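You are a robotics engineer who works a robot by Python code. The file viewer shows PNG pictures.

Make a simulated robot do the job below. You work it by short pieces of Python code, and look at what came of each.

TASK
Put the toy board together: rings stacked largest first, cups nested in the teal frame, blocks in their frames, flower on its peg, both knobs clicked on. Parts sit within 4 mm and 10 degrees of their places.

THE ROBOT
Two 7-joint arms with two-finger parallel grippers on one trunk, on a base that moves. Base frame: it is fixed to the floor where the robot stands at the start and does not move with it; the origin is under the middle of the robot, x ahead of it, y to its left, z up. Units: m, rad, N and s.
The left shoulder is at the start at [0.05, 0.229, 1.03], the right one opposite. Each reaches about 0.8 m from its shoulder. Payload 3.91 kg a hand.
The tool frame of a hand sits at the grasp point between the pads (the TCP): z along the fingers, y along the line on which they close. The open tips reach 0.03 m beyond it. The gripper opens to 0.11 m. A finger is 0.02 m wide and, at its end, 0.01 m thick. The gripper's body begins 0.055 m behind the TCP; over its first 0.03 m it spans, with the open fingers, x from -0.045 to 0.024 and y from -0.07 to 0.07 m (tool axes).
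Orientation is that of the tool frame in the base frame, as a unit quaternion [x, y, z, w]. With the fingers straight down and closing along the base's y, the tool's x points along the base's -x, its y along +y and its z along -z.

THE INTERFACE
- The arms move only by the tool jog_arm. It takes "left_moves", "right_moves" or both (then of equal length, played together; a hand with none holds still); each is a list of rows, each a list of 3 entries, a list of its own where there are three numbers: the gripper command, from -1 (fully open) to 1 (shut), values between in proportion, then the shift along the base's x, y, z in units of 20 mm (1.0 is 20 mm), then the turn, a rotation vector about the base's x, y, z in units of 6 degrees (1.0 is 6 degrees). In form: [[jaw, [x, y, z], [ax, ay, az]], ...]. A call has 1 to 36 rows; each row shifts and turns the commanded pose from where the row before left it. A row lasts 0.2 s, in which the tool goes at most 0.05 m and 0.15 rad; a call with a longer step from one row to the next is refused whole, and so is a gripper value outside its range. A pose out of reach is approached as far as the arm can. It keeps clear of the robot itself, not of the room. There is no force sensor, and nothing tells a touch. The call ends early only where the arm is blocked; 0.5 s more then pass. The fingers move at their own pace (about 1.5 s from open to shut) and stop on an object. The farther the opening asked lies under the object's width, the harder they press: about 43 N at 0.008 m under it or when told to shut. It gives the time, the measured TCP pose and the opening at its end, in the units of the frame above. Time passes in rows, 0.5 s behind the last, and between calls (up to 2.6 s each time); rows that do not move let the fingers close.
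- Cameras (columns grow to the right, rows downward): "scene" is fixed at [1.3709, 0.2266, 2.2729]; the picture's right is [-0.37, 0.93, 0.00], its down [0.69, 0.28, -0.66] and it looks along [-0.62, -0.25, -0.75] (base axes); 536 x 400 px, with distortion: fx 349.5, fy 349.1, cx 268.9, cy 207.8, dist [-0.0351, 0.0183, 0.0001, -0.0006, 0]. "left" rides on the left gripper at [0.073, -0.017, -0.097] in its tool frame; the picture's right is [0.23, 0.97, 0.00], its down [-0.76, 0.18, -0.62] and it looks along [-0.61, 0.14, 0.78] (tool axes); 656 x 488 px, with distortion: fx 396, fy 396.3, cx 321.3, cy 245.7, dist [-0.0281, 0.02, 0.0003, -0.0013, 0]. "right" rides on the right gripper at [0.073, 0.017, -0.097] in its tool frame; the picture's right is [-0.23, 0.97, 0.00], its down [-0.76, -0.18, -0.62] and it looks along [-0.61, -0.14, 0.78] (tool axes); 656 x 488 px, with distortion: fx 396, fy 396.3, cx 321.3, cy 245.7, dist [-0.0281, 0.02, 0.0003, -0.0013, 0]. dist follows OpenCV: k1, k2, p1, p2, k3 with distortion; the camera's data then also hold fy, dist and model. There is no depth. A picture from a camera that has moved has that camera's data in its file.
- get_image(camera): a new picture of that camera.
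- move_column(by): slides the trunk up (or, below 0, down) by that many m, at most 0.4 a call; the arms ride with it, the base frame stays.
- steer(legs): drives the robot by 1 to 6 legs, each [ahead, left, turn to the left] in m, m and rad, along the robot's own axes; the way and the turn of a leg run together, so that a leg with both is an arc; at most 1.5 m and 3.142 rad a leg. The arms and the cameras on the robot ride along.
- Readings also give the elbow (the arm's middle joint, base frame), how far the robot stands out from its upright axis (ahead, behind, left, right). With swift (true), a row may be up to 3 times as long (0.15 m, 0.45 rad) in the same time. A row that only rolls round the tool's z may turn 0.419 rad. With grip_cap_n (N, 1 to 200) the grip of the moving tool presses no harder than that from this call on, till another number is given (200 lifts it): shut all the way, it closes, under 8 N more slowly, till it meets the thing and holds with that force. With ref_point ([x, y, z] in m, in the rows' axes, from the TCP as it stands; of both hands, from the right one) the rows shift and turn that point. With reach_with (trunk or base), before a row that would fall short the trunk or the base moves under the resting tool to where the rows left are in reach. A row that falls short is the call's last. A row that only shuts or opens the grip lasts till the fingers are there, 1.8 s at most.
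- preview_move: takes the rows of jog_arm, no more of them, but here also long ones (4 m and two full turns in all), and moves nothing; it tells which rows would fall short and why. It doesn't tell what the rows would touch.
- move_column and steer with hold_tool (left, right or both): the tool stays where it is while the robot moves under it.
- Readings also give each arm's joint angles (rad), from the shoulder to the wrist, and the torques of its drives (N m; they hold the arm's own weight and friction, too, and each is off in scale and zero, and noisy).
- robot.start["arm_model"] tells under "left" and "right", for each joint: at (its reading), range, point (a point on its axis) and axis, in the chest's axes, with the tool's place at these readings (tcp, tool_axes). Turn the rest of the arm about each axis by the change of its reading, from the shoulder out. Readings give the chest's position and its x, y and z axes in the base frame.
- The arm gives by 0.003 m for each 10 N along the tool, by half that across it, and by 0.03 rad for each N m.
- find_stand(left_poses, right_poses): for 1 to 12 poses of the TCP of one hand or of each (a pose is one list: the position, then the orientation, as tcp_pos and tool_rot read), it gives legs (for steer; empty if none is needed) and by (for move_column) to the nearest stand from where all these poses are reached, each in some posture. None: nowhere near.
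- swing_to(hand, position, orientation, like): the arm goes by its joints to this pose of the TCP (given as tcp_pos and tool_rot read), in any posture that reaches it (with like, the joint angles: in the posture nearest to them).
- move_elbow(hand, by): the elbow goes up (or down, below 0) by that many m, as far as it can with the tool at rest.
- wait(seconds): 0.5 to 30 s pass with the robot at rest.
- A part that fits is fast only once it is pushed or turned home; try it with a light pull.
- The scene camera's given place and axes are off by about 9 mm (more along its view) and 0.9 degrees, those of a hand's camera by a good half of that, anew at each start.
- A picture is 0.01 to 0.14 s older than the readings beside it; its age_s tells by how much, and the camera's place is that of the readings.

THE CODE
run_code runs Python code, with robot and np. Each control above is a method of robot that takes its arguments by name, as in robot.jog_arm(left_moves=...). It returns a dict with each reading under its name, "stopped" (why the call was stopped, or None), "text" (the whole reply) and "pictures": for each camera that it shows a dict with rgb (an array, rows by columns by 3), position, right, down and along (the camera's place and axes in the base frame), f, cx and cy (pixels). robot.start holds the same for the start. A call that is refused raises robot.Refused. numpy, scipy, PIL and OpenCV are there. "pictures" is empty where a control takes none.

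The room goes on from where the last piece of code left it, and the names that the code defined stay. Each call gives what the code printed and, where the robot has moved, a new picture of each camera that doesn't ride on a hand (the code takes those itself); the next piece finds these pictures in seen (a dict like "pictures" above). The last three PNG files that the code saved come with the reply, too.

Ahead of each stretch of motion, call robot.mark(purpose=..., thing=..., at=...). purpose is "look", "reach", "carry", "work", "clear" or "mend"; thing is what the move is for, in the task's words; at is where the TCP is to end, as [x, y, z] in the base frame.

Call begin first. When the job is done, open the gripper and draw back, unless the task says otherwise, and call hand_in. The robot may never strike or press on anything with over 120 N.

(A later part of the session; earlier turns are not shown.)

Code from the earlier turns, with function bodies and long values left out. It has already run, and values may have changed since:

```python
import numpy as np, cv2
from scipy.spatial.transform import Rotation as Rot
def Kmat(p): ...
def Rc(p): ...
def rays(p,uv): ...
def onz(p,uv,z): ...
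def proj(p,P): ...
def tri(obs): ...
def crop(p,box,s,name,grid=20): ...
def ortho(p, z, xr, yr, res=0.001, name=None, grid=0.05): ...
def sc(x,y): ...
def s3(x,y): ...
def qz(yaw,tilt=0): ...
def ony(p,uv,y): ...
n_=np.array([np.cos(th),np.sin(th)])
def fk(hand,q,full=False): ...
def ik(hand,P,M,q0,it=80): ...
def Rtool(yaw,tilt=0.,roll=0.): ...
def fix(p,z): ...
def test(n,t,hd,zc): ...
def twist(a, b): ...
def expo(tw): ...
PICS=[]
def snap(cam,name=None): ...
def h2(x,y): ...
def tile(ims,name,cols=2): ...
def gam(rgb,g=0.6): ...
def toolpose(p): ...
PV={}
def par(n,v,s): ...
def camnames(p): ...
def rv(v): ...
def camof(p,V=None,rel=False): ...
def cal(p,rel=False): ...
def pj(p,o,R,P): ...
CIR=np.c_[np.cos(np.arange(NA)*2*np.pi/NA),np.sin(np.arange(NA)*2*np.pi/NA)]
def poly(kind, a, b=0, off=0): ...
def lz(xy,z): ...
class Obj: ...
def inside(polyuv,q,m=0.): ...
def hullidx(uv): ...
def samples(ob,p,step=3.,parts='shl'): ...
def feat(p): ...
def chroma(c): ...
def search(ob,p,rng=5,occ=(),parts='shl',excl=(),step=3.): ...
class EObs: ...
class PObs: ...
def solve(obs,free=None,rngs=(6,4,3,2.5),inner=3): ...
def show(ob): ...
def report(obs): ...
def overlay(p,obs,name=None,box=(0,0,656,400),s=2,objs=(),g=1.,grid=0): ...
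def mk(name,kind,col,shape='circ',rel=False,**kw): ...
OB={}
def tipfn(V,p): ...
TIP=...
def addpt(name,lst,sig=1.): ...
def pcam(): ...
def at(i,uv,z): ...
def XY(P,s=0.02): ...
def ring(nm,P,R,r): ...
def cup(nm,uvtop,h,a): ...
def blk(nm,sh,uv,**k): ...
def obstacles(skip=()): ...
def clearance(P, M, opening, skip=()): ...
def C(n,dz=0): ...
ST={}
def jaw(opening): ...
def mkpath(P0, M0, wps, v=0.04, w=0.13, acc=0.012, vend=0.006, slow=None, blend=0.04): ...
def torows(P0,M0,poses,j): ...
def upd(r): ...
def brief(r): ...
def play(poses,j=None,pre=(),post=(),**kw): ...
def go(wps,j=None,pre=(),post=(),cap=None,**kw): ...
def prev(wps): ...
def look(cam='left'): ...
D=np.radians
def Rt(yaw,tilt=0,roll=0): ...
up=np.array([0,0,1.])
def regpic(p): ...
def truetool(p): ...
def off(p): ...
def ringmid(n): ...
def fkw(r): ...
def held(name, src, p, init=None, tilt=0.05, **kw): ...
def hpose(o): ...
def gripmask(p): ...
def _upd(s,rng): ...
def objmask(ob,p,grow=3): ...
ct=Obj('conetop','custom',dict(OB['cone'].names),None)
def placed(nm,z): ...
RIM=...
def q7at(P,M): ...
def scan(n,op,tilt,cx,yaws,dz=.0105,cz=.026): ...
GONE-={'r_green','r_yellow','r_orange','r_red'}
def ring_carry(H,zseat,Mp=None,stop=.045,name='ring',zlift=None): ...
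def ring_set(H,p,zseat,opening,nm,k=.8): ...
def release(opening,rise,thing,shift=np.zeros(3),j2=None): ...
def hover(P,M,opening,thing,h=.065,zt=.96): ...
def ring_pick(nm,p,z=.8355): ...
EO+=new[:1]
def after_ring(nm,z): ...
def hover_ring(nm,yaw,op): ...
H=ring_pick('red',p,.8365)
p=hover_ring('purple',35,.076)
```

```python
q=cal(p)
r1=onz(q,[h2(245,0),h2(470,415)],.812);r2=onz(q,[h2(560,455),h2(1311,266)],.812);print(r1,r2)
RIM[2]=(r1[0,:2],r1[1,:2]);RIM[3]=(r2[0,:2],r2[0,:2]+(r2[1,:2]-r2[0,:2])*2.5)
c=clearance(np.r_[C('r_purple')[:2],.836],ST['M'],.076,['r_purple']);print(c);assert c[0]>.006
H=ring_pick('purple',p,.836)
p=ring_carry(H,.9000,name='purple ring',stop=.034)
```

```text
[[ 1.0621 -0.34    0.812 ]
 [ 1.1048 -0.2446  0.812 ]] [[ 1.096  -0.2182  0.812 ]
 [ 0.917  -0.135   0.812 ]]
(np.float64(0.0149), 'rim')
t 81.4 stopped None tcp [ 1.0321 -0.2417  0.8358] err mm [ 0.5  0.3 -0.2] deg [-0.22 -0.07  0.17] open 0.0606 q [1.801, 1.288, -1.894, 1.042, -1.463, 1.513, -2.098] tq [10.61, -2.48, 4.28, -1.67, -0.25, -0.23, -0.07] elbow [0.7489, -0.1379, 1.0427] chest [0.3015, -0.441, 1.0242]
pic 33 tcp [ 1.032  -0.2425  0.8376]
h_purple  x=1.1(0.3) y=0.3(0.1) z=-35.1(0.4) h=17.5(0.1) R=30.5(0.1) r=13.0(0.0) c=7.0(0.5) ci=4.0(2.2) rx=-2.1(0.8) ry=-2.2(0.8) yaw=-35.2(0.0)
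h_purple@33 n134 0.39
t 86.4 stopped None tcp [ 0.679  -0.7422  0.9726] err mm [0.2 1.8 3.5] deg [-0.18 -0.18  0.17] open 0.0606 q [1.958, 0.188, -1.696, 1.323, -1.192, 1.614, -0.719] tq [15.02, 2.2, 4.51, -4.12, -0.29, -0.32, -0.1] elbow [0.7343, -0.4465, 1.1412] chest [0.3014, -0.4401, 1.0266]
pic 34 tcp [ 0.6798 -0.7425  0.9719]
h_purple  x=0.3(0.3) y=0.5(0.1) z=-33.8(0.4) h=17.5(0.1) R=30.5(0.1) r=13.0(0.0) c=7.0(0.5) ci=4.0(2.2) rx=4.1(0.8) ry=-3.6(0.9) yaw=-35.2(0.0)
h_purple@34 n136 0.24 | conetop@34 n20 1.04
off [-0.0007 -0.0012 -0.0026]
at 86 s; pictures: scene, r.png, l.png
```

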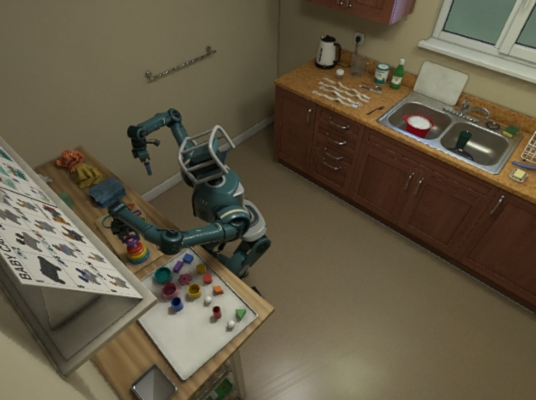

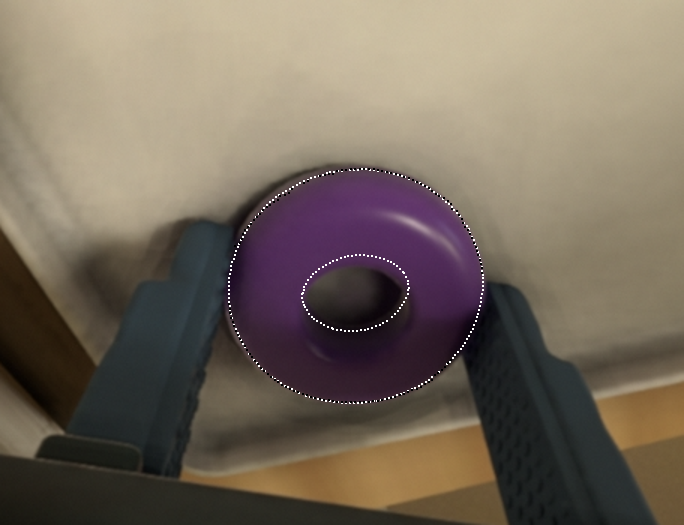

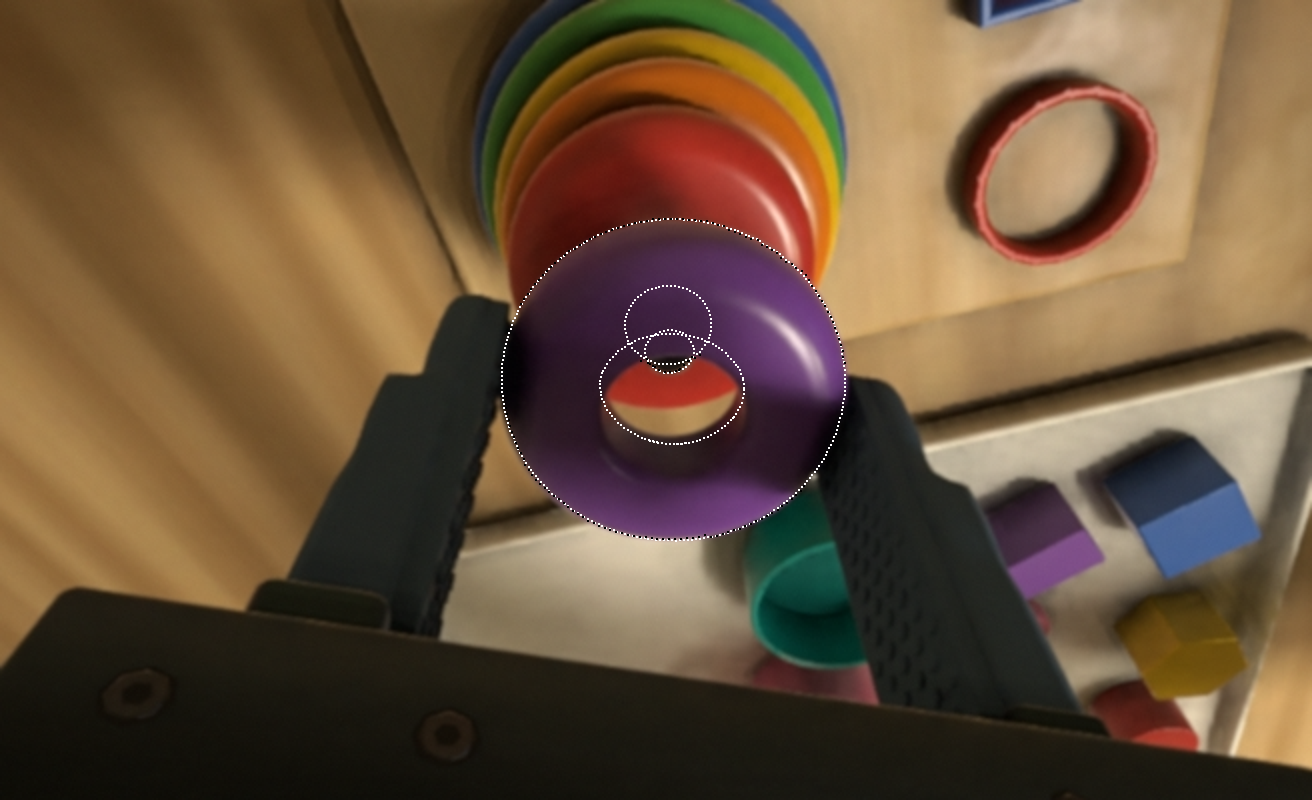

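```python
for k in('rx','ry'): par('h_purple.'+k,0,.003)
ho=[EObs(H,p,parts='s')];solve(ho,free=lambda n:n.startswith(H.name),rngs=(4,2));show(H)
p['xm']=objmask(H,p)
for n in camnames(p)[6:12]: PV[n]=0
new=[EObs(OB['f_red'],p),EObs(OB['s_red'],p,.8,parts='s')];solve(new,free=lambda n:n.startswith('p%d_'%p['id']),rngs=(4,2));report(new);print(off(p))
Mp=ST['M'];b,Rb=hpose(H);Pc=np.r_[C('cone')[:2],.9000]+off(p)*.5-Mp@b
go([(Pc+up*.024,Mp),(Pc,Mp)],v=0.007,vend=.004,blend=.005)
p=look();overlay(p,[],'l.png',objs=[H,ct],box=(100,0,656,400),s=2)
```

```text
h_purple  x=-0.5(0.2) y=-0.1(0.1) z=-32.7(0.3) h=17.5(0.1) R=30.5(0.1) r=13.0(0.0) c=7.0(0.5) ci=4.0(2.2) rx=0.1(0.2) ry=-0.1(0.2) yaw=-35.2(0.0)
f_red@34 n168 0.61 | s_red@34 n109 0.22
[-0.0007 -0.0006 -0.003 ]
t 88.0 stopped None tcp [ 0.6802 -0.7415  0.9337] err mm [0.6 1.4 2.5] deg [-0.25  0.04  0.02] open 0.0606 q [1.899, 0.206, -1.726, 1.377, -1.239, 1.548, -0.696] tq [14.56, 1.52, 3.72, -3.54, -0.18, -0.02, -0.1] elbow [0.7418, -0.4471, 1.1232] chest [0.3012, -0.4401, 1.0266]
pic 35 tcp [ 0.6801 -0.7428  0.9342]
at 88 s; pictures: scene, l.png
```

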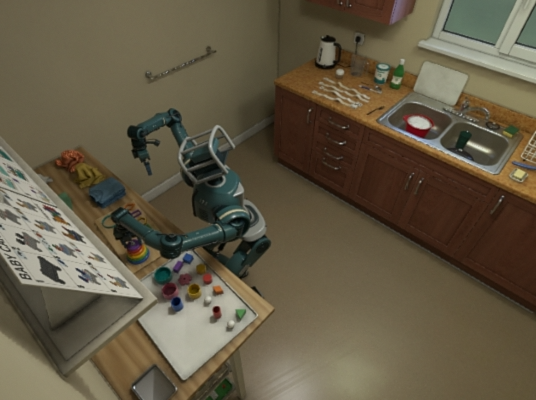

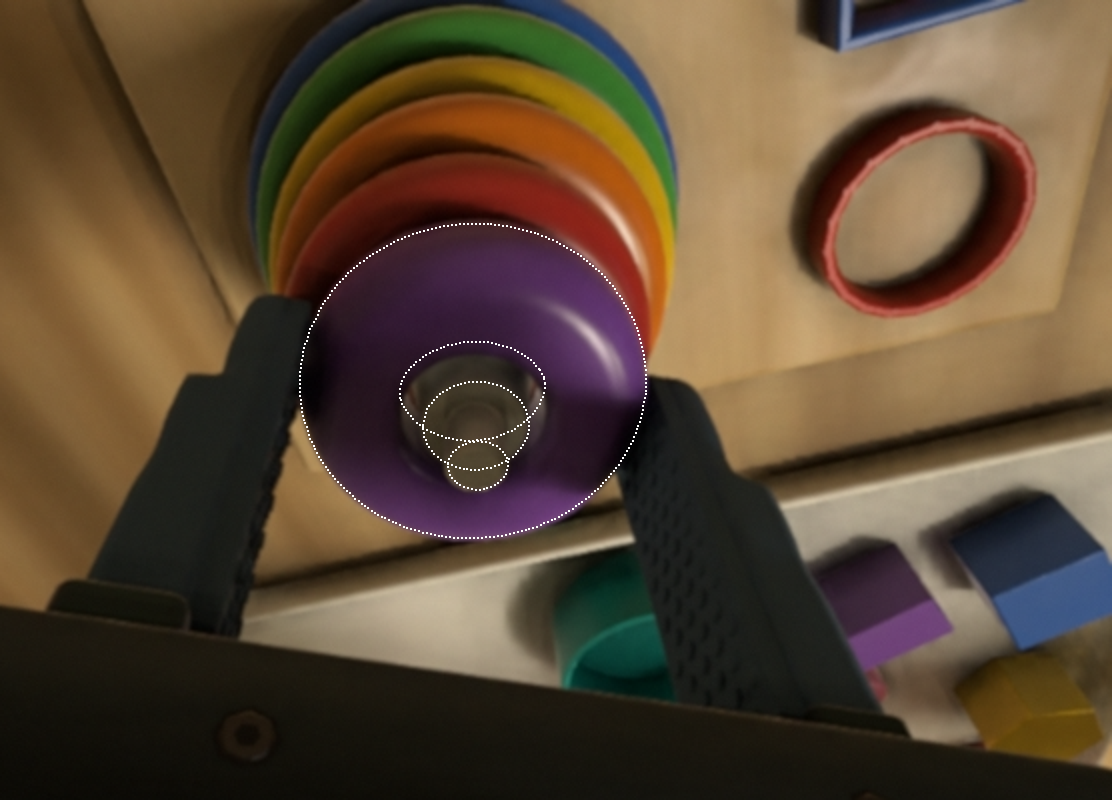

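```python
release(.074,.045,'purple ring')
after_ring('purple',.9)
par('zt2',0.8028,0.0005);par('cw',.003,.001)
def cupfn(v): return [lz(CIR*v['a'],0),lz(CIR*v['a'],v['h']),lz(CIR*(v['a']-v['w']),v['h'])],[[0,1]],[],[2]
for nm,a_,h_ in (('teal',.0395,.034),('pink',.034,.039),('yellow',.0285,.044),('blue',.0235,.049),('red',.018,.054)):
    o=OB['c_'+nm];o.kind='custom';o.fn=cupfn;o.names['w']='cw';par(o.name+'.a',a_,.003);par(o.name+'.h',h_,.01)
EO=[o for o in EO if o.ob.name[:2] not in('c_','b_')]
ims=[overlay(PICS[i],[],objs=[OB[n] for n in OB if n[:2]=='c_'],box=(0,0,656,380),s=1.4) for i in (0,2,14,20,23,31)];tile(ims,'o.png')
```

```text
t 89.4 stopped None tcp [ 0.68   -0.7434  0.9763] err mm [ 0.4 -0.5  0.1] deg [-0.25  0.04  0.02] open 0.0745 q [1.983, 0.187, -1.709, 1.311, -1.168, 1.616, -0.733] tq [15.06, 1.51, 4.19, -4.44, -0.26, -0.27, -0.1] elbow [0.7285, -0.4449, 1.1418] chest [0.3009, -0.44, 1.0229]
pic 36 tcp [ 0.6802 -0.7426  0.9772]
s_purple@36 n145 0.21 | conetop@36 n58 0.37 | f_red@36 n168 0.67
s_purple  x=679.9(1.2) y=-742.8(1.5) z=900.7(4.0) h=17.5(0.1) R=30.9(0.8) r=13.0(10.0) c=6.9(0.4) ci=3.7(1.9)
cone      x=679.6(0.4) y=-743.0(0.3) z=814.4(1.2) r0=22.0(0.1) r1=8.9(0.0) r2=4.8(0.0) h=105.6(0.6) h2=116.6(0.6)
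Traceback (most recent call last):
  File "code43", line 9, in <module>
    ims=[overlay(PICS[i],[],objs=[OB[n] for n in OB if n[:2]=='c_'],box=(0,0,656,380),s=1.4) for i in (0,2,14,20,23,31)];tile(ims,'o.png')
         ~~~~~~~^^^^^^^^^^^^^^^^^^^^^^^^^^^^^^^^^^^^^^^^^^^^^^^^^^^^^^^^^^^^^^^^^^^^^^^^^^^^
numpy._core._exceptions._ArrayMemoryError: Unable to allocate 70.1 PiB for an array with shape (9864205634743360,) and data type float64
at 89 s; pictures: scene, r.png
```

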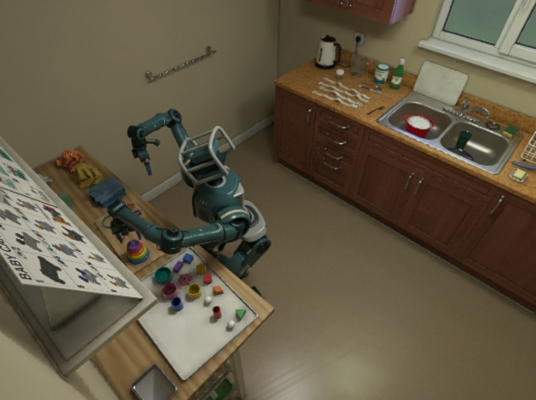

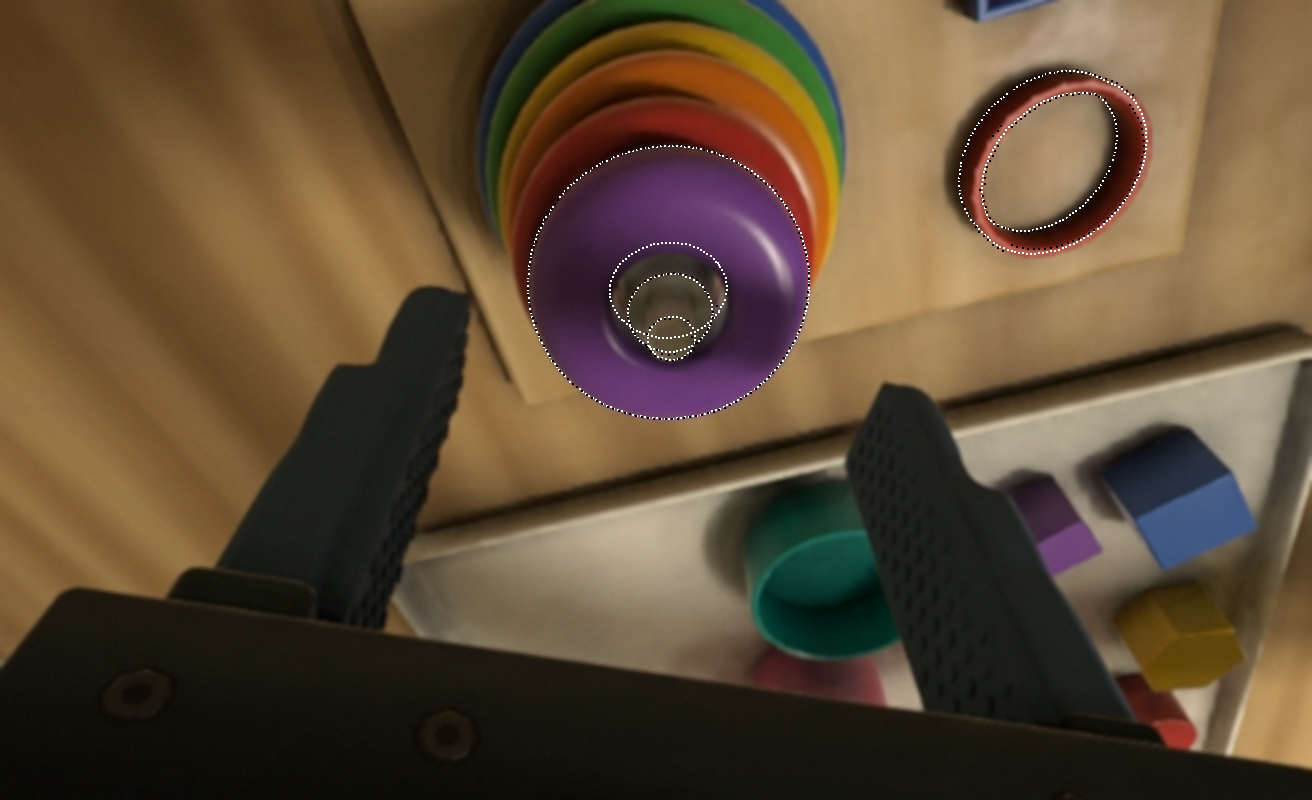

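```python
_samples=samples
def samples(ob,p,step=3.,parts='shl'):
    o,R=camof(p,None,ob.rel);c=(np.vstack(ob.geo(None,p)[0])-o)@R
    if c[:,2].min()<.01 or np.abs(c[:,:2]/c[:,2:]).max()>1.7: return np.zeros((0,8)),[]
    return _samples(ob,p,step,parts)
cups=[OB['c_'+n] for n in('teal','pink','yellow','blue','red')]
CO=[EObs(OB['c_teal'],PICS[i],.6) for i in(0,2,14,23,27,36)]+[EObs(OB['c_pink'],PICS[0],.6),EObs(OB['c_yellow'],PICS[0],.6),EObs(OB['c_yellow'],PICS[31],.6),EObs(OB['c_blue'],PICS[0],.6),EObs(OB['c_blue'],PICS[20],.6),EObs(OB['c_red'],PICS[0],.6),EObs(OB['c_red'],PICS[20],.6)]
solve(CO,free=lambda n:n[:2]=='c_' or n=='cw',rngs=(12,8,5,3,2));report(CO)
for c in cups: show(c)
ims=[overlay(PICS[i],CO,box=(156,0,656,380),s=1.4) for i in (0,2,14,20,23,31)];tile(ims,'o.png',3)
```

```text
c_teal@0 n134 0.83 | c_teal@2 n179 0.36 | c_teal@14 n153 0.32 | c_teal@23 n142 0.41 | c_teal@27 n120 0.38 | c_teal@36 n104 0.38 | c_pink@0 n115 0.31 | c_yellow@0 n55 0.51 | c_yellow@31 n47 0.15 | c_blue@0 n85 0.44 | c_blue@20 n67 0.42 | c_red@0 n86 0.36 | c_red@20 n119 0.34
c_teal    x=734.6(0.2) y=-561.0(0.2) z=802.8(1.2) h=36.0(0.3) a=37.1(0.1) w=0.2(0.1)
c_pink    x=795.6(1.1) y=-482.8(0.4) z=802.8(1.2) h=43.6(1.3) a=33.0(0.4) w=0.2(0.1)
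c_yellow  x=758.5(0.5) y=-376.1(0.5) z=802.8(1.2) h=48.0(0.4) a=28.4(0.4) w=0.2(0.1)
c_blue    x=844.8(0.4) y=-415.8(0.3) z=802.8(1.2) h=52.1(0.8) a=21.9(0.3) w=0.2(0.1)
c_red     x=812.3(0.2) y=-232.0(0.3) z=802.8(1.2) h=60.7(0.4) a=16.2(0.2) w=0.2(0.1)
at 89 s; pictures: none, as the robot has not moved
```

```python
par('cw',.003,.0002)
for c,a_ in zip(cups,(.039,.0335,.028,.0225,.017)): par(c.name+'.a',a_,.002)
X=onz(cal(PICS[20]),h2(1110,60),.832);print('k2',X);PV['k2.x'],PV['k2.y']=X[:2]
X=onz(cal(PICS[24]),h2(1205,172),.832);print('k1',X);PV['k1.x'],PV['k1.y']=X[:2]
GONE|={'s_'+n for n in 'blue green yellow orange red purple'.split()}
def scan2(n,op,dz,yaws,tilt=0):
    out=[]
    for yaw in yaws:
        Mx=Rt(yaw,tilt);c=clearance(C(n,dz+.0293),Mx,op,[n]);out.append('%d:%.0f %s'%(yaw,c[0]*1000,c[1]))
    print(n,'; '.join(out),'\n')
scan2('c_teal',.092,.016,range(-30,150,10));GONE.add('c_teal')
scan2('c_pink',.081,.033,range(-30,150,15));GONE.add('c_pink')
scan2('c_yellow',.07,.04,range(-30,150,15));GONE.add('c_yellow')
scan2('c_blue',.06,.046,range(-30,150,15))
GONE-={'c_teal','c_pink','c_yellow'}
TG=dict(teal=(C('f_teal',.07),40),f_or=(C('f_orange',.06),60),f_red=(C('f_red',.06),60),f_blue=(C('f_blue',.06),60),sq=(C('b_blue',.05),90),sqh=(C('b_blue',.14),90),hexa=(C('b_yellow',.05),60),tri=(C('b_green',.05),70),cred=(C('c_red',.08),50),k1=(C('k1',.05),60),cone=(C('cone',.18),50),peg=(C('peg',.08),50))
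def evalstand(S,hd,zc):
    Rb=Rot.from_euler('z',D(hd)).as_matrix();c=np.r_[S,zc]-Rb@np.array([.05,.229,0]);print('stand',c,'n',c[:2]@n_)
    for k,(P,yaw) in TG.items():
        pl=Rb.T@(P-c);q,e=ik('left',pl,Rb.T@Rt(yaw),ST['r']['left_joint angles'])
        print('%7s'%k,pl.round(2),'d %.3f'%np.linalg.norm(pl-[.05,.229,-.19]),'e %.3f'%e,q.round(2))
evalstand((.385,-.50),-40,1.025);evalstand((.385,-.49),-40,1.15)
```

```text
k2 [ 0.7691 -0.3002  0.832 ]
k1 [ 0.8359 -0.1548  0.832 ]
c_teal -30:2 c_pink; -20:4 c_pink; -10:6 rim; 0:6 rim; 10:7 rim; 20:10 rim; 30:4 b_purple; 40:0 b_purple; 50:0 b_purple; 60:0 b_purple; 70:1 b_purple; 80:9 b_purple; 90:18 b_purple; 100:16 rim; 110:10 rim; 120:6 c_pink; 130:2 c_pink; 140:3 c_pink 

c_pink -30:3 c_blue; -15:6 c_blue; 0:18 c_blue; 15:28 c_yellow; 30:28 c_yellow; 45:22 flower0; 60:19 flower0; 75:19 flower0; 90:19 flower0; 105:20 c_blue; 120:8 c_blue; 135:3 c_blue 

c_yellow -30:15 k2; -15:14 k2; 0:14 k2; 15:15 k2; 30:23 k2; 45:23 c_blue; 60:20 b_red; 75:21 b_red; 90:20 b_red; 105:24 b_red; 120:32 flower0; 135:23 k2 

c_blue -30:82 flower0; -15:89 flower0; 0:83 k2; 15:80 k2; 30:81 k2; 45:80 k2; 60:81 k2; 75:78 flower0; 90:75 flower0; 105:76 flower0; 120:75 flower0; 135:76 flower0 

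stand [ 0.1995 -0.6433  1.025 ] n 0.40467107802330515
   teal [ 0.51 -0.06 -0.14] d 0.541 e 0.000 [ 1.78 -0.03 -1.73  1.1  -1.31  1.52 -0.64]
   f_or [ 0.39 -0.12 -0.15] d 0.489 e 0.000 [ 1.82 -0.1  -1.72  1.42 -1.29  1.44  0.08]
  f_red [ 0.31  0.23 -0.15] d 0.264 e 0.000 [ 1.8   1.18 -1.66  2.38 -1.42  1.59 -0.19]
 f_blue [ 0.33  0.16 -0.15] d 0.288 e 0.000 [ 1.85  0.88 -1.72  2.29 -1.39  1.5  -0.01]
     sq [ 0.22  0.37 -0.17] d 0.223 e 0.014 [ 1.18  1.96 -1.17  2.49 -1.46  1.47 -0.28]
    sqh [ 0.22  0.37 -0.08] d 0.247 e 0.000 [ 1.09  1.96 -0.71  2.44 -1.14  1.69 -0.29]
   hexa [ 0.19  0.46 -0.17] d 0.269 e 0.000 [ 1.12  2.24 -1.26  2.36 -1.41  1.34 -1.25]
    tri [ 0.11  0.76 -0.17] d 0.531 e 0.000 [ 1.13  2.05 -1.42  1.17 -1.28  1.42 -2.11]
   cred [ 0.21  0.71 -0.14] d 0.507 e 0.000 [ 1.03  1.96 -1.16  1.32 -1.36  1.52 -2.17]
     k1 [ 0.17  0.78 -0.17] d 0.568 e 0.000 [ 1.2   1.8  -1.31  0.89 -1.44  1.54 -2.3 ]
   cone [ 0.43  0.23 -0.03] d 0.414 e 0.000 [ 2.13  0.87 -1.78  1.79 -1.18  1.71 -0.67]
    peg [ 0.48  0.08 -0.13] d 0.457 e 0.000 [ 1.85  0.43 -1.77  1.58 -1.31  1.49 -0.45]
stand [ 0.1995 -0.6333  1.15  ] n 0.40130012543907434
   teal [ 0.51 -0.07 -0.27] d 0.554 e 0.000 [ 1.49 -0.07 -1.71  1.01 -1.57  1.41 -0.66]
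   f_or [ 0.4  -0.12 -0.28] d 0.504 e 0.000 [ 1.49 -0.13 -1.75  1.33 -1.61  1.39  0.08]
  f_red [ 0.32  0.23 -0.28] d 0.281 e 0.000 [ 1.34  1.12 -1.66  2.32 -1.85  1.43 -0.17]
 f_blue [ 0.33  0.16 -0.28] d 0.305 e 0.000 [ 1.44  0.84 -1.75  2.23 -1.81  1.41  0.02]
     sq [ 0.23  0.36 -0.3 ] d 0.247 e 0.000 [ 0.94  1.77 -1.49  2.44 -1.93  1.14 -0.11]
    sqh [ 0.23  0.36 -0.21] d 0.223 e 0.014 [ 1.17  1.89 -1.32  2.49 -1.6   1.4  -0.22]
   hexa [ 0.19  0.45 -0.3 ] d 0.286 e 0.000 [ 0.91  2.02 -1.56  2.3  -1.78  0.95 -1.05]
    tri [ 0.12  0.75 -0.3 ] d 0.535 e 0.000 [ 1.35  1.94 -1.89  1.14 -1.26  1.13 -2.1 ]
   cred [ 0.21  0.7  -0.27] d 0.505 e 0.000 [ 1.18  1.86 -1.6   1.33 -1.35  1.2  -2.15]
     k1 [ 0.18  0.78 -0.3 ] d 0.572 e 0.000 [ 1.1   1.69 -1.73  0.85 -1.09  1.15 -2.35]
   cone [ 0.44  0.22 -0.16] d 0.390 e 0.000 [ 1.79  0.91 -1.73  1.89 -1.44  1.54 -0.6 ]
    peg [ 0.48  0.07 -0.26] d 0.467 e 0.000 [ 1.55  0.4  -1.75  1.54 -1.58  1.38 -0.43]
at 89 s; pictures: none, as the robot has not moved
```

```python
GONE-={'s_'+n for n in 'blue green yellow orange red purple'.split()}
def pathclear(poses,opening,skip=(),load=None):
    # load=(radius,z_top,z_bottom) in the tool frame
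    obs=obstacles(skip);best=(9,None)
    dense=[];P0=ST['P']
    for P,Mx in poses:
        dense+=[((P0+P)/2,Mx),(P,Mx)];P0=P
    for k,(P,Mx) in enumerate(dense):
        w=opening/2;boxes=[((-.045,-.07,-.085),(.024,.07,-.055)),((.05,-.045,-.13),(.095,.01,-.08))]
        for s in(-1,1): boxes+=[((-.01,min(s*w,s*(w+.0095)),0.0),(.01,max(s*w,s*(w+.0095)),.03)),((-.01,min(s*w,s*(w+.014)),-.055),(.01,max(s*w,s*(w+.014)),.004))]
        for n,l in obs:
            if np.linalg.norm(l[0,:2]-P[:2])>.25 and n!='rim': continue
            c=(l-P)@Mx
            d=min(np.linalg.norm(np.maximum(np.maximum(np.array(lo)-c,c-np.array(hi)),0),axis=1).min() for lo,hi in boxes)
            if load: d=min(d,np.hypot(np.maximum(np.hypot(c[:,0],c[:,1])-load[0],0),np.maximum(np.maximum(load[1]-c[:,2],c[:,2]-load[2]),0)).min())
            if d<best[0]: best=(round(float(d),4),n,k//2,len(poses))
    return best
def move(wps,opening=None,skip=(),load=None,minc=.008,**kw):
    pk={k:kw.pop(k) for k in('pre','post','cap') if k in kw}
    poses=mkpath(ST['P'],ST['M'],wps,**kw);c=pathclear(poses,max(opening or 0,ST['open']),skip,load);print('clear',c)
    assert c[0]>=minc,c
    cap=pk.pop('cap',None)
    return play(poses,None if opening is None else jaw(opening),**pk,**({'grip_cap_n':cap} if cap else {}))
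M=Rt(92);P=C('c_teal',.0455)
robot.mark(purpose='reach',thing='largest cup (teal)',at=P.tolist())
move([(np.r_[P[:2],.975],M),(P+up*.06,M)],.094,blend=.05)
p=look();new=[EObs(OB['c_teal'],p,.5),EObs(OB['c_pink'],p,.5)]
solve(CO+new,free=lambda n:n[:2]=='c_' or n.startswith('p%d_'%p['id']),rngs=(6,4,2,2));report(new);[show(c) for c in cups]
overlay(p,new,'l.png',box=(0,0,656,400),s=2.2,objs=[OB['b_purple'],OB['b_blue']])
```

```text
clear (0.0355, 'cone', 1, 12)
t 92.2 stopped None tcp [ 0.734  -0.561   0.9088] err mm [-0.6 -0.   0.5] deg [-0.16  0.16  0.11] open 0.0945 q [2.042, 0.803, -1.916, 1.972, -1.271, 1.45, 0.251] tq [12.35, -0.66, 4.56, -3.17, -0.28, -0.25, -0.07] elbow [0.7785, -0.262, 1.1269] chest [0.3017, -0.4396, 1.0314]
pic 37 tcp [ 0.7342 -0.56    0.9101]
c_teal@37 n325 0.30 | c_pink@37 n130 0.24
c_teal    x=735.6(0.2) y=-559.7(0.2) z=802.8(1.2) h=34.2(0.3) a=39.8(0.1) w=3.0(0.1)
c_pink    x=796.1(0.4) y=-482.8(0.3) z=802.8(1.2) h=40.4(0.4) a=33.9(0.2) w=3.0(0.1)
c_yellow  x=758.4(0.5) y=-376.3(0.4) z=802.8(1.2) h=46.3(0.4) a=28.5(0.4) w=3.0(0.1)
c_blue    x=844.2(0.4) y=-416.5(0.2) z=802.8(1.2) h=51.9(0.8) a=22.7(0.3) w=3.0(0.1)
c_red     x=813.3(0.2) y=-231.7(0.4) z=802.8(1.2) h=59.5(0.4) a=17.3(0.2) w=3.0(0.1)
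at 92 s; pictures: scene, l.png
```

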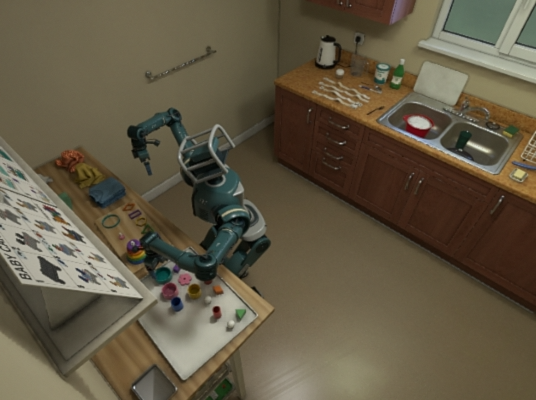

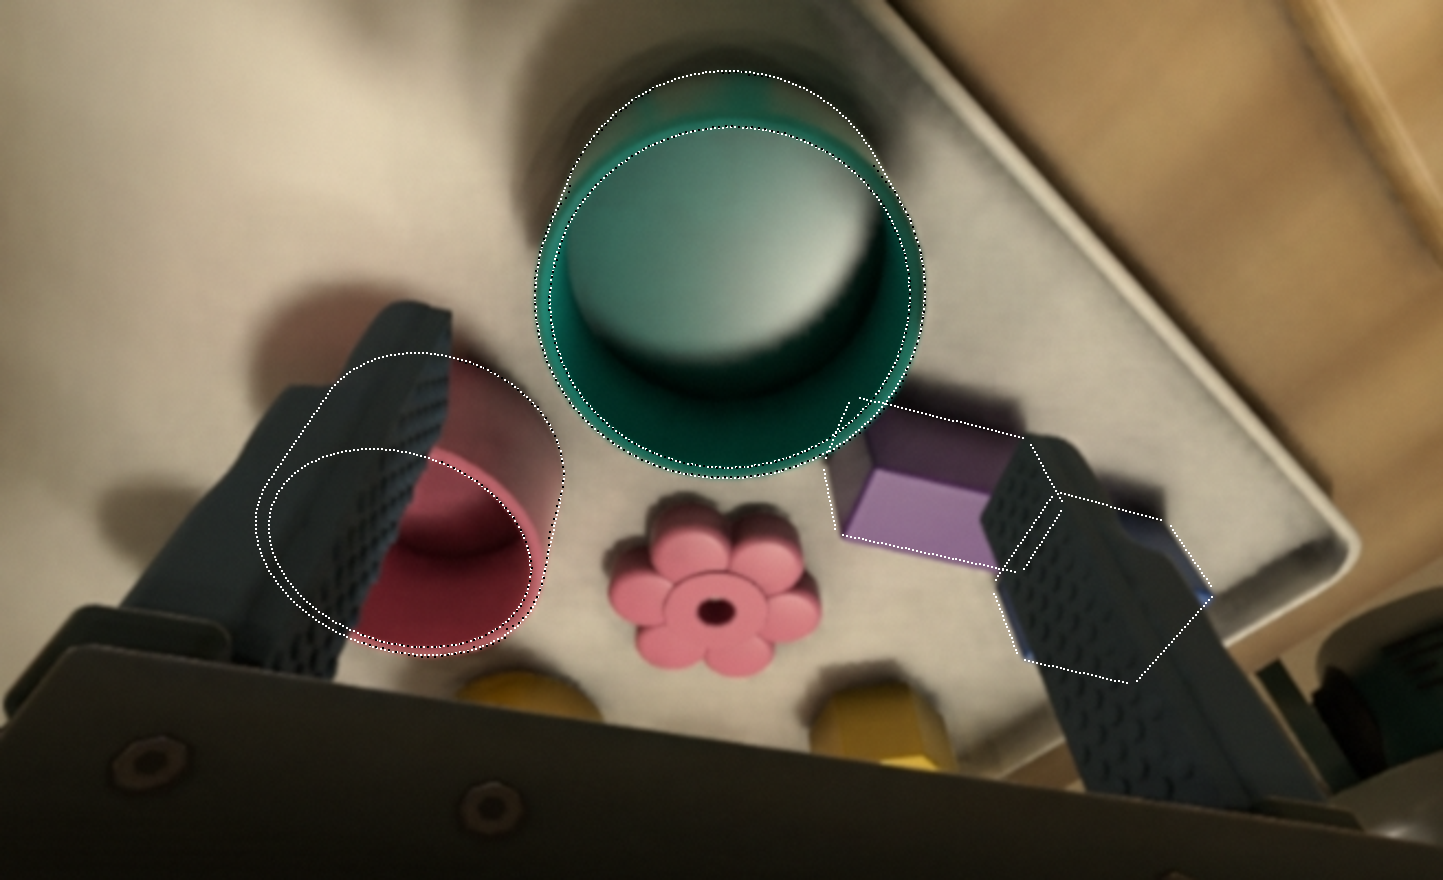

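```python
CO+=new
def pick(n,p,dz,yawtilt=None,cap=20,xy=None,k=.5,tilt=.01,width=None):
    Mp=ST['M'] if yawtilt is None else yawtilt;P=C(n,dz+.0293)+off(p)*k
    if xy is not None: P[:2]+=xy
    move([(P+up*.022,Mp),(P,Mp)],skip=[n],minc=.002,v=.02,vend=.005,blend=.015,slow=(.01,.008),post=[1],cap=cap)
    pg=look();H=held('h'+n,n,pg,tilt=tilt);ho=[EObs(H,pg,.5)]
    solve(ho,free=lambda m:m.startswith(H.name),rngs=(10,5,3,2));show(H);report(ho);GONE.add(n)
    overlay(pg,ho,'r.png',box=(130,0,530,340),s=2.5)
    if width: assert abs(ST['open']-width)<.005
    return H
H=pick('c_teal',p,.017,width=.08)
robot.mark(purpose='carry',thing='largest cup (teal)',at=C('f_teal',.046).tolist())
move([(np.r_[ST['P'][:2],.925],M),(np.array([.655,-.585,.935]),M)],load=(.04,.012,.047),blend=.045)
```

```text
clear (0.019, 'b_purple', 4, 5)
t 95.0 stopped None tcp [ 0.7368 -0.5596  0.8495] err mm [1.6 0.3 0.6] deg [-0.16  0.16  0.11] open 0.0785 q [1.939, 0.801, -1.993, 1.993, -1.395, 1.332, 0.272] tq [12.69, -0.84, 4.83, -2.27, -0.29, -0.19, -0.09] elbow [0.7856, -0.2708, 1.1079] chest [0.3016, -0.44, 1.0313]
pic 38 tcp [ 0.7366 -0.5588  0.8489]
hc_teal   x=0.0(0.3) y=0.3(0.2) z=-45.9(0.3) h=34.2(0.3) a=39.8(0.1) w=3.0(0.1) rx=0.0(0.3) ry=-0.3(0.3) yaw=-92.2(0.0)
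hc_teal@38 n316 0.30
clear (0.0097, 'b_purple', 0, 7)
t 96.8 stopped None tcp [ 0.6551 -0.5825  0.935 ] err mm [0.1 2.5 0. ] deg [ 0.08 -0.08  0.11] open 0.0785 q [2.103, 0.644, -1.843, 2.063, -1.171, 1.435, 0.489] tq [11.57, 0.06, 4.48, -4.36, -0.25, -0.28, -0.14] elbow [0.7685, -0.3088, 1.1578] chest [0.3016, -0.44, 1.031]
at 97 s; pictures: scene, r.png
```

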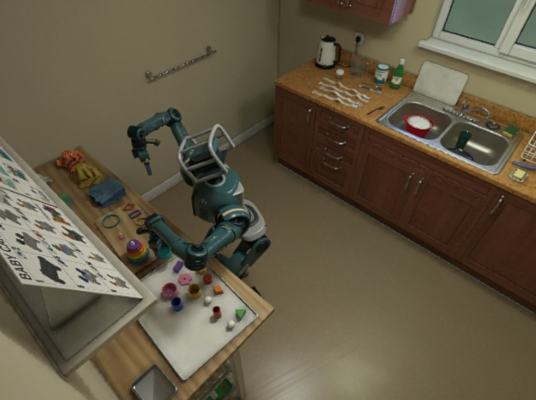

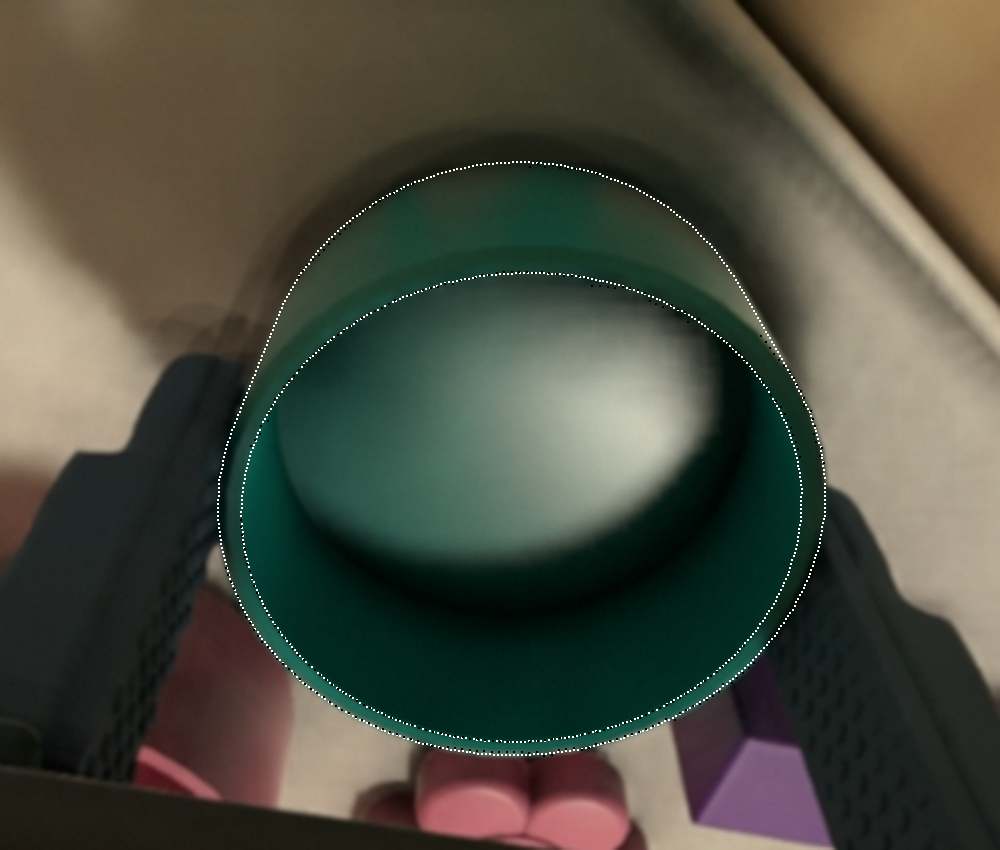

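```python
move([(np.array([.615,-.605,.945]),M)],load=(.04,.012,.047),vend=.015)
cur=np.array([*ST['r']['chest position'][:2],np.arctan2(ST['r']['chest axes'][0][1],ST['r']['chest axes'][0][0])]);print(cur)
B=np.array([.17,-.688,cur[2]]);leg=twist(cur,B);print(leg)
r=robot.steer(legs=[leg]);print(r['text']);upd(r)
ST.update(P=ST['mP'],stand='B');ST['M']=Rt(np.degrees(np.arctan2(-ST['mM'][1,0],-ST['mM'][0,0])))
p=look()
overlay(p,[],'l.png',box=(0,0,656,400),s=2,objs=[OB[n] for n in OB if n[:2]=='f_' or n in('peg','s_blue','s_purple')]+[H])
prev([(C('f_teal',.12),M),(C('f_teal',.045),M)])
```

```text
clear (0.0569, 'b_purple', 0, 3)
t 97.9 stopped None tcp [ 0.6157 -0.6025  0.9456] err mm [0.7 2.5 0.6] deg [ 0.08 -0.08  0.11] open 0.0785 q [2.142, 0.52, -1.808, 2.053, -1.107, 1.41, 0.59] tq [11.69, 0.38, 4.33, -5.03, -0.25, -0.29, -0.11] elbow [0.7551, -0.3392, 1.1748] chest [0.3016, -0.4394, 1.0289]
[ 0.3016 -0.4394 -0.6894]
[np.float64(0.05659218946978944), np.float64(-0.275531929349423), np.float64(0.0)]
time: 100.8
left_tcp_pos: [0.4823, -0.8543, 0.9457]
left_tool_rot: [0.721, -0.693, 0.0, -0.001]
left_opening: 0.0785
left_joint angles: [2.14, 0.52, -1.808, 2.053, -1.107, 1.41, 0.588]
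left_joint torques: [11.74, 0.91, 4.3, -4.96, -0.26, -0.24, -0.09]
left_elbow: [0.6226, -0.5912, 1.1768]
right_tcp_pos: [0.1963, -1.1079, 1.1072]
right_tool_rot: [0.337, 0.941, 0.0, 0.0]
right_opening: 0.1099
right_joint angles: [0.003, 2.128, 0.67, 1.997, -0.759, 1.838, -2.402]
right_joint torques: [5.0, 6.63, 3.67, -2.94, 0.03, 0.05, 0.02]
right_elbow: [-0.0918, -1.1065, 1.2026]
trunk travel left (down, up): [-0.249, 0.254]
robot x, y, heading: [0.1671, -0.692, -0.685]
stands out: [0.434, 0.295, 0.429, 0.56]
chest position: [0.1671, -0.6922, 1.0299]
chest axes: [[0.7734, -0.6339, -0.0004], [0.6339, 0.7734, 0.0002], [0.0001, -0.0004, 1.0]]
pic 39 tcp [ 0.4827 -0.8527  0.9456]
every row is in reach
at 101 s; pictures: scene, l.png
```

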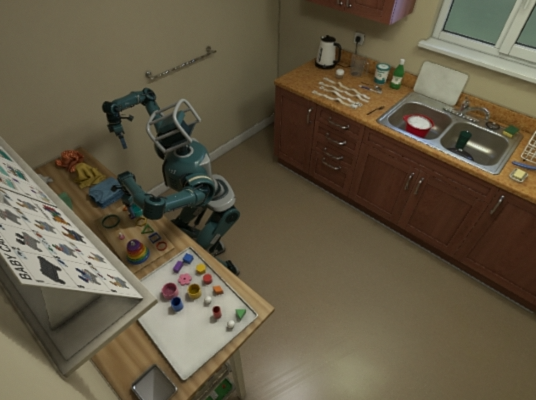

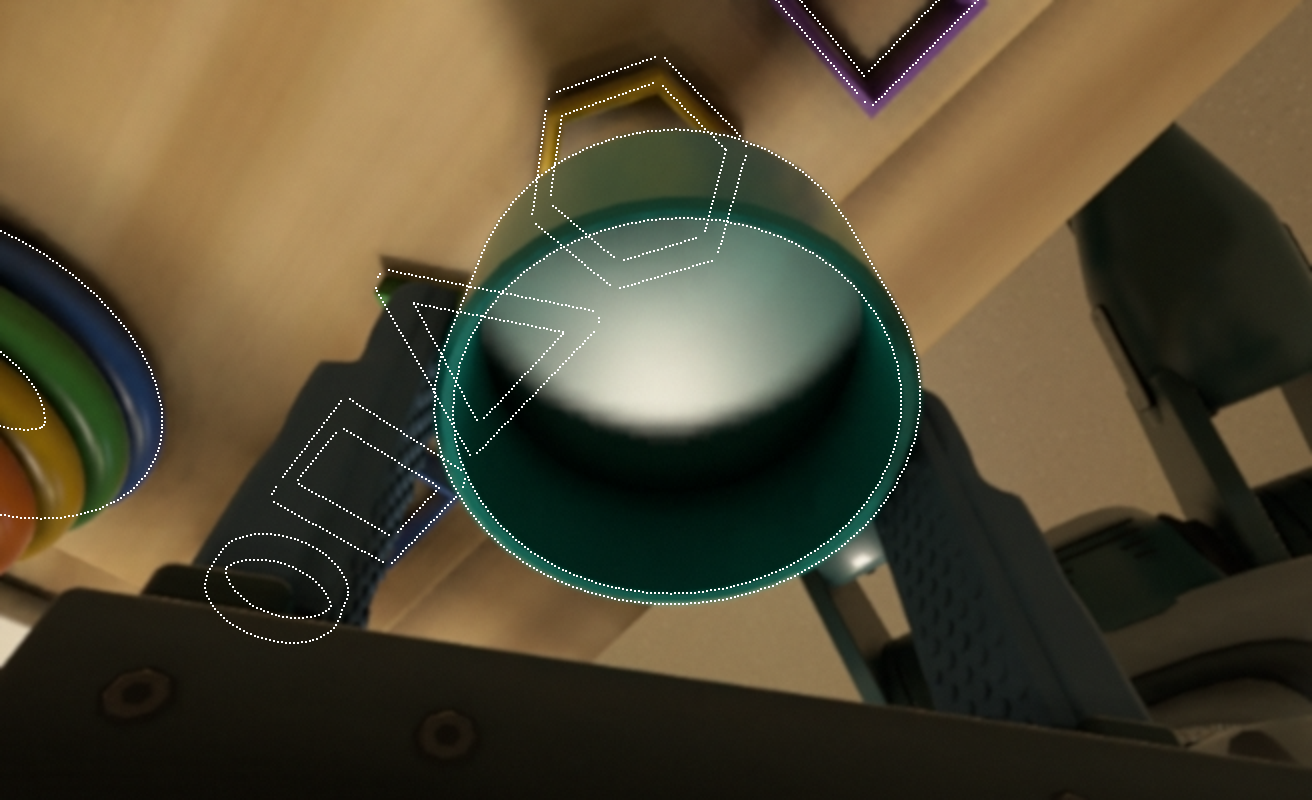

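```python
p39=p;p['xm']=objmask(H,p)
ST['P']=np.array([.4810,-.8566,.945]);ST['M']=Rt(92.15)
b,Rb=hpose(H);Pc=C('f_teal')-M@b;print(Pc)
move([(Pc+up*.075,M),(Pc+up*.025,M)],load=(.04,.012,.047),blend=.035,slow=(.03,.015))
p=look();p['xm']=objmask(H,p)
def visobs(p,names,sig=.4):
    out=[]
    for n in names:
        o=EObs(OB[n],p,sig if OB[n].kind!='ring' else .8,**({'parts':'s'} if OB[n].kind=='ring' else {}));o.update(5)
        if o.E is not None and len(o.E['i'])>12: out.append(o)
    return out
FR=[n for n in OB if n[:2]=='f_']
new=visobs(p,FR+['peg'])+visobs(p39,['f_purple','f_yellow']);EO+=new
solve(TIP+EO,rngs=(6,3,2),inner=2);report(new);pcam();show(OB['f_teal']);print('off',off(p))
ho=[EObs(H,p,.5)];solve(ho,free=lambda m:m.startswith(H.name),rngs=(4,2));show(H)
overlay(p,new+ho,'l.png',box=(0,0,656,400),s=2.2)
```

```text
[ 0.5493 -1.0133  0.8603]
clear (0.0135, 'f_teal', 8, 9)
t 103.1 stopped None tcp [ 0.5507 -1.0116  0.8881] err mm [1.4 1.7 2.8] deg [ 0.08 -0.08  0.27] open 0.0785 q [1.887, 0.138, -1.881, 1.316, -1.197, 1.407, 0.255] tq [15.9, 1.88, 4.43, -3.85, -0.32, -0.28, -0.07] elbow [0.5972, -0.7124, 1.1194] chest [0.1689, -0.691, 1.0288]
pic 40 tcp [ 0.5513 -1.01    0.887 ]
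f_purple@40 n58 0.22 | f_orange@40 n102 0.71 | f_teal@40 n195 0.62 | f_purple@39 n85 0.23 | f_yellow@39 n68 0.24
L [-5.2555 -1.4001  0.8626 -4.1448  0.4298  2.2996] [0.2105 0.8037 1.0204 1.3017 1.0725 1.0394]
R [-1.8113  1.9099 10.1601 -0.4868 -8.587  -1.8789] [0.3342 0.8273 1.0157 1.7848 1.9316 1.3355]
ztip 0.029632772235560604 0.00955510651918981 {'sM_0': np.float64(-0.1), 'sM_1': np.float64(1.8), 'sM_2': np.float64(-0.6), 'sA_0': 0.0, 'sA_1': 0.0, 'sA_2': 0.0, 'sB_0': np.float64(-0.1), 'sB_1': np.float64(-1.4), 'sB_2': np.float64(1.0)}
f_teal    x=548.9(0.5) y=-1013.5(0.6) a=42.1(0.1) z=813.2(1.3) h=11.0(0.2) w=3.4(0.1)
off [-0.0021 -0.0027 -0.0013]
hc_teal   x=-0.2(0.2) y=0.3(0.2) z=-46.6(0.2) h=34.2(0.3) a=39.8(0.1) w=3.0(0.1) rx=0.0(0.3) ry=-0.1(0.2) yaw=-92.2(0.0)
at 103 s; pictures: scene, l.png
```

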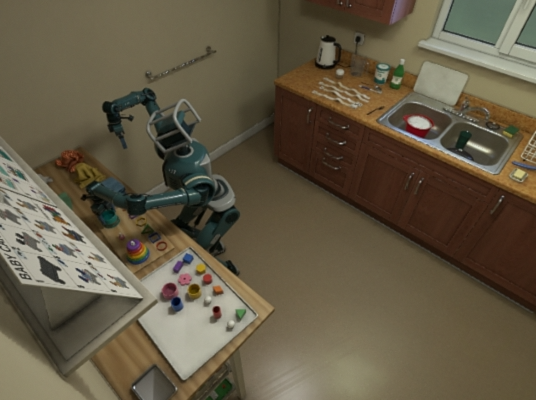

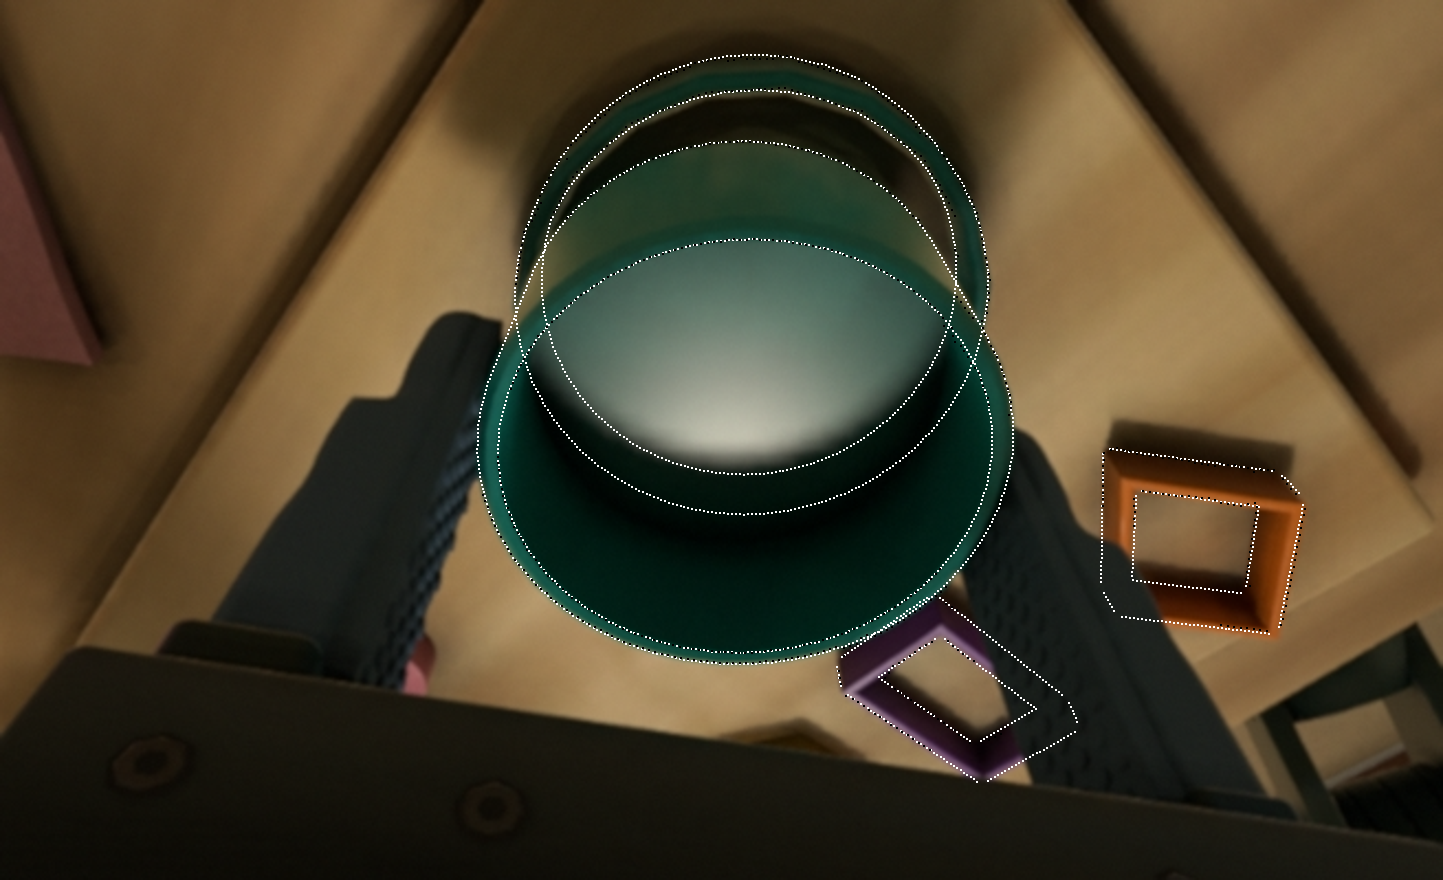

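```python
def relerr(H,target,p):
    # where the held part's base is, relative to the target point, at picture p
    T,Mt=truetool(p);b,Rb=hpose(H);return T+Mt@b-target
def check(H,names,tgt,img='l.png',box=(100,0,600,380),s=2.5,glob=False):
    p=look();ho=[EObs(H,p,.5)];solve(ho,free=lambda m:m.startswith(H.name),rngs=(4,2),inner=2)
    p['xm']=objmask(H,p);new=visobs(p,names)
    if glob: EO.extend(new);solve(TIP+EO,rngs=(6,3,2),inner=2)
    else: solve(new,free=lambda n:n.startswith('p%d_'%p['id']),rngs=(7,4,2))
    report(ho+new);e=relerr(H,tgt(),p);print('part - place, mm',(e*1000).round(1),'off',(off(p)*1000).round(1))
    overlay(p,new+ho,img,box=box,s=s);return p,e
e=relerr(H,C('f_teal'),p);print(e)
go([(ST['P']-np.r_[e[:2]*.85,e[2]-.0135],M)],v=.008,vend=.004)
p,e=check(H,FR,lambda:C('f_teal'))
```

```text
[0.0023 0.0025 0.0267]
t 103.9 stopped None tcp [ 0.5497 -1.0131  0.8736] err mm [2.3 2.3 1.5] deg [ 0.08 -0.08  0.27] open 0.0785 q [1.862, 0.126, -1.892, 1.309, -1.213, 1.386, 0.258] tq [15.78, 2.11, 4.55, -3.9, -0.28, -0.24, -0.11] elbow [0.5931, -0.7203, 1.1131] chest [0.1689, -0.6911, 1.0288]
pic 41 tcp [ 0.5489 -1.0129  0.8727]
hc_teal@41 n357 0.25 | f_purple@41 n54 0.19 | f_orange@41 n90 0.61 | f_teal@41 n154 0.83
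part - place, mm [ 1.6 -1.  12.7] off [-3.2 -1.3 -0.5]
at 104 s; pictures: scene, l.png
```

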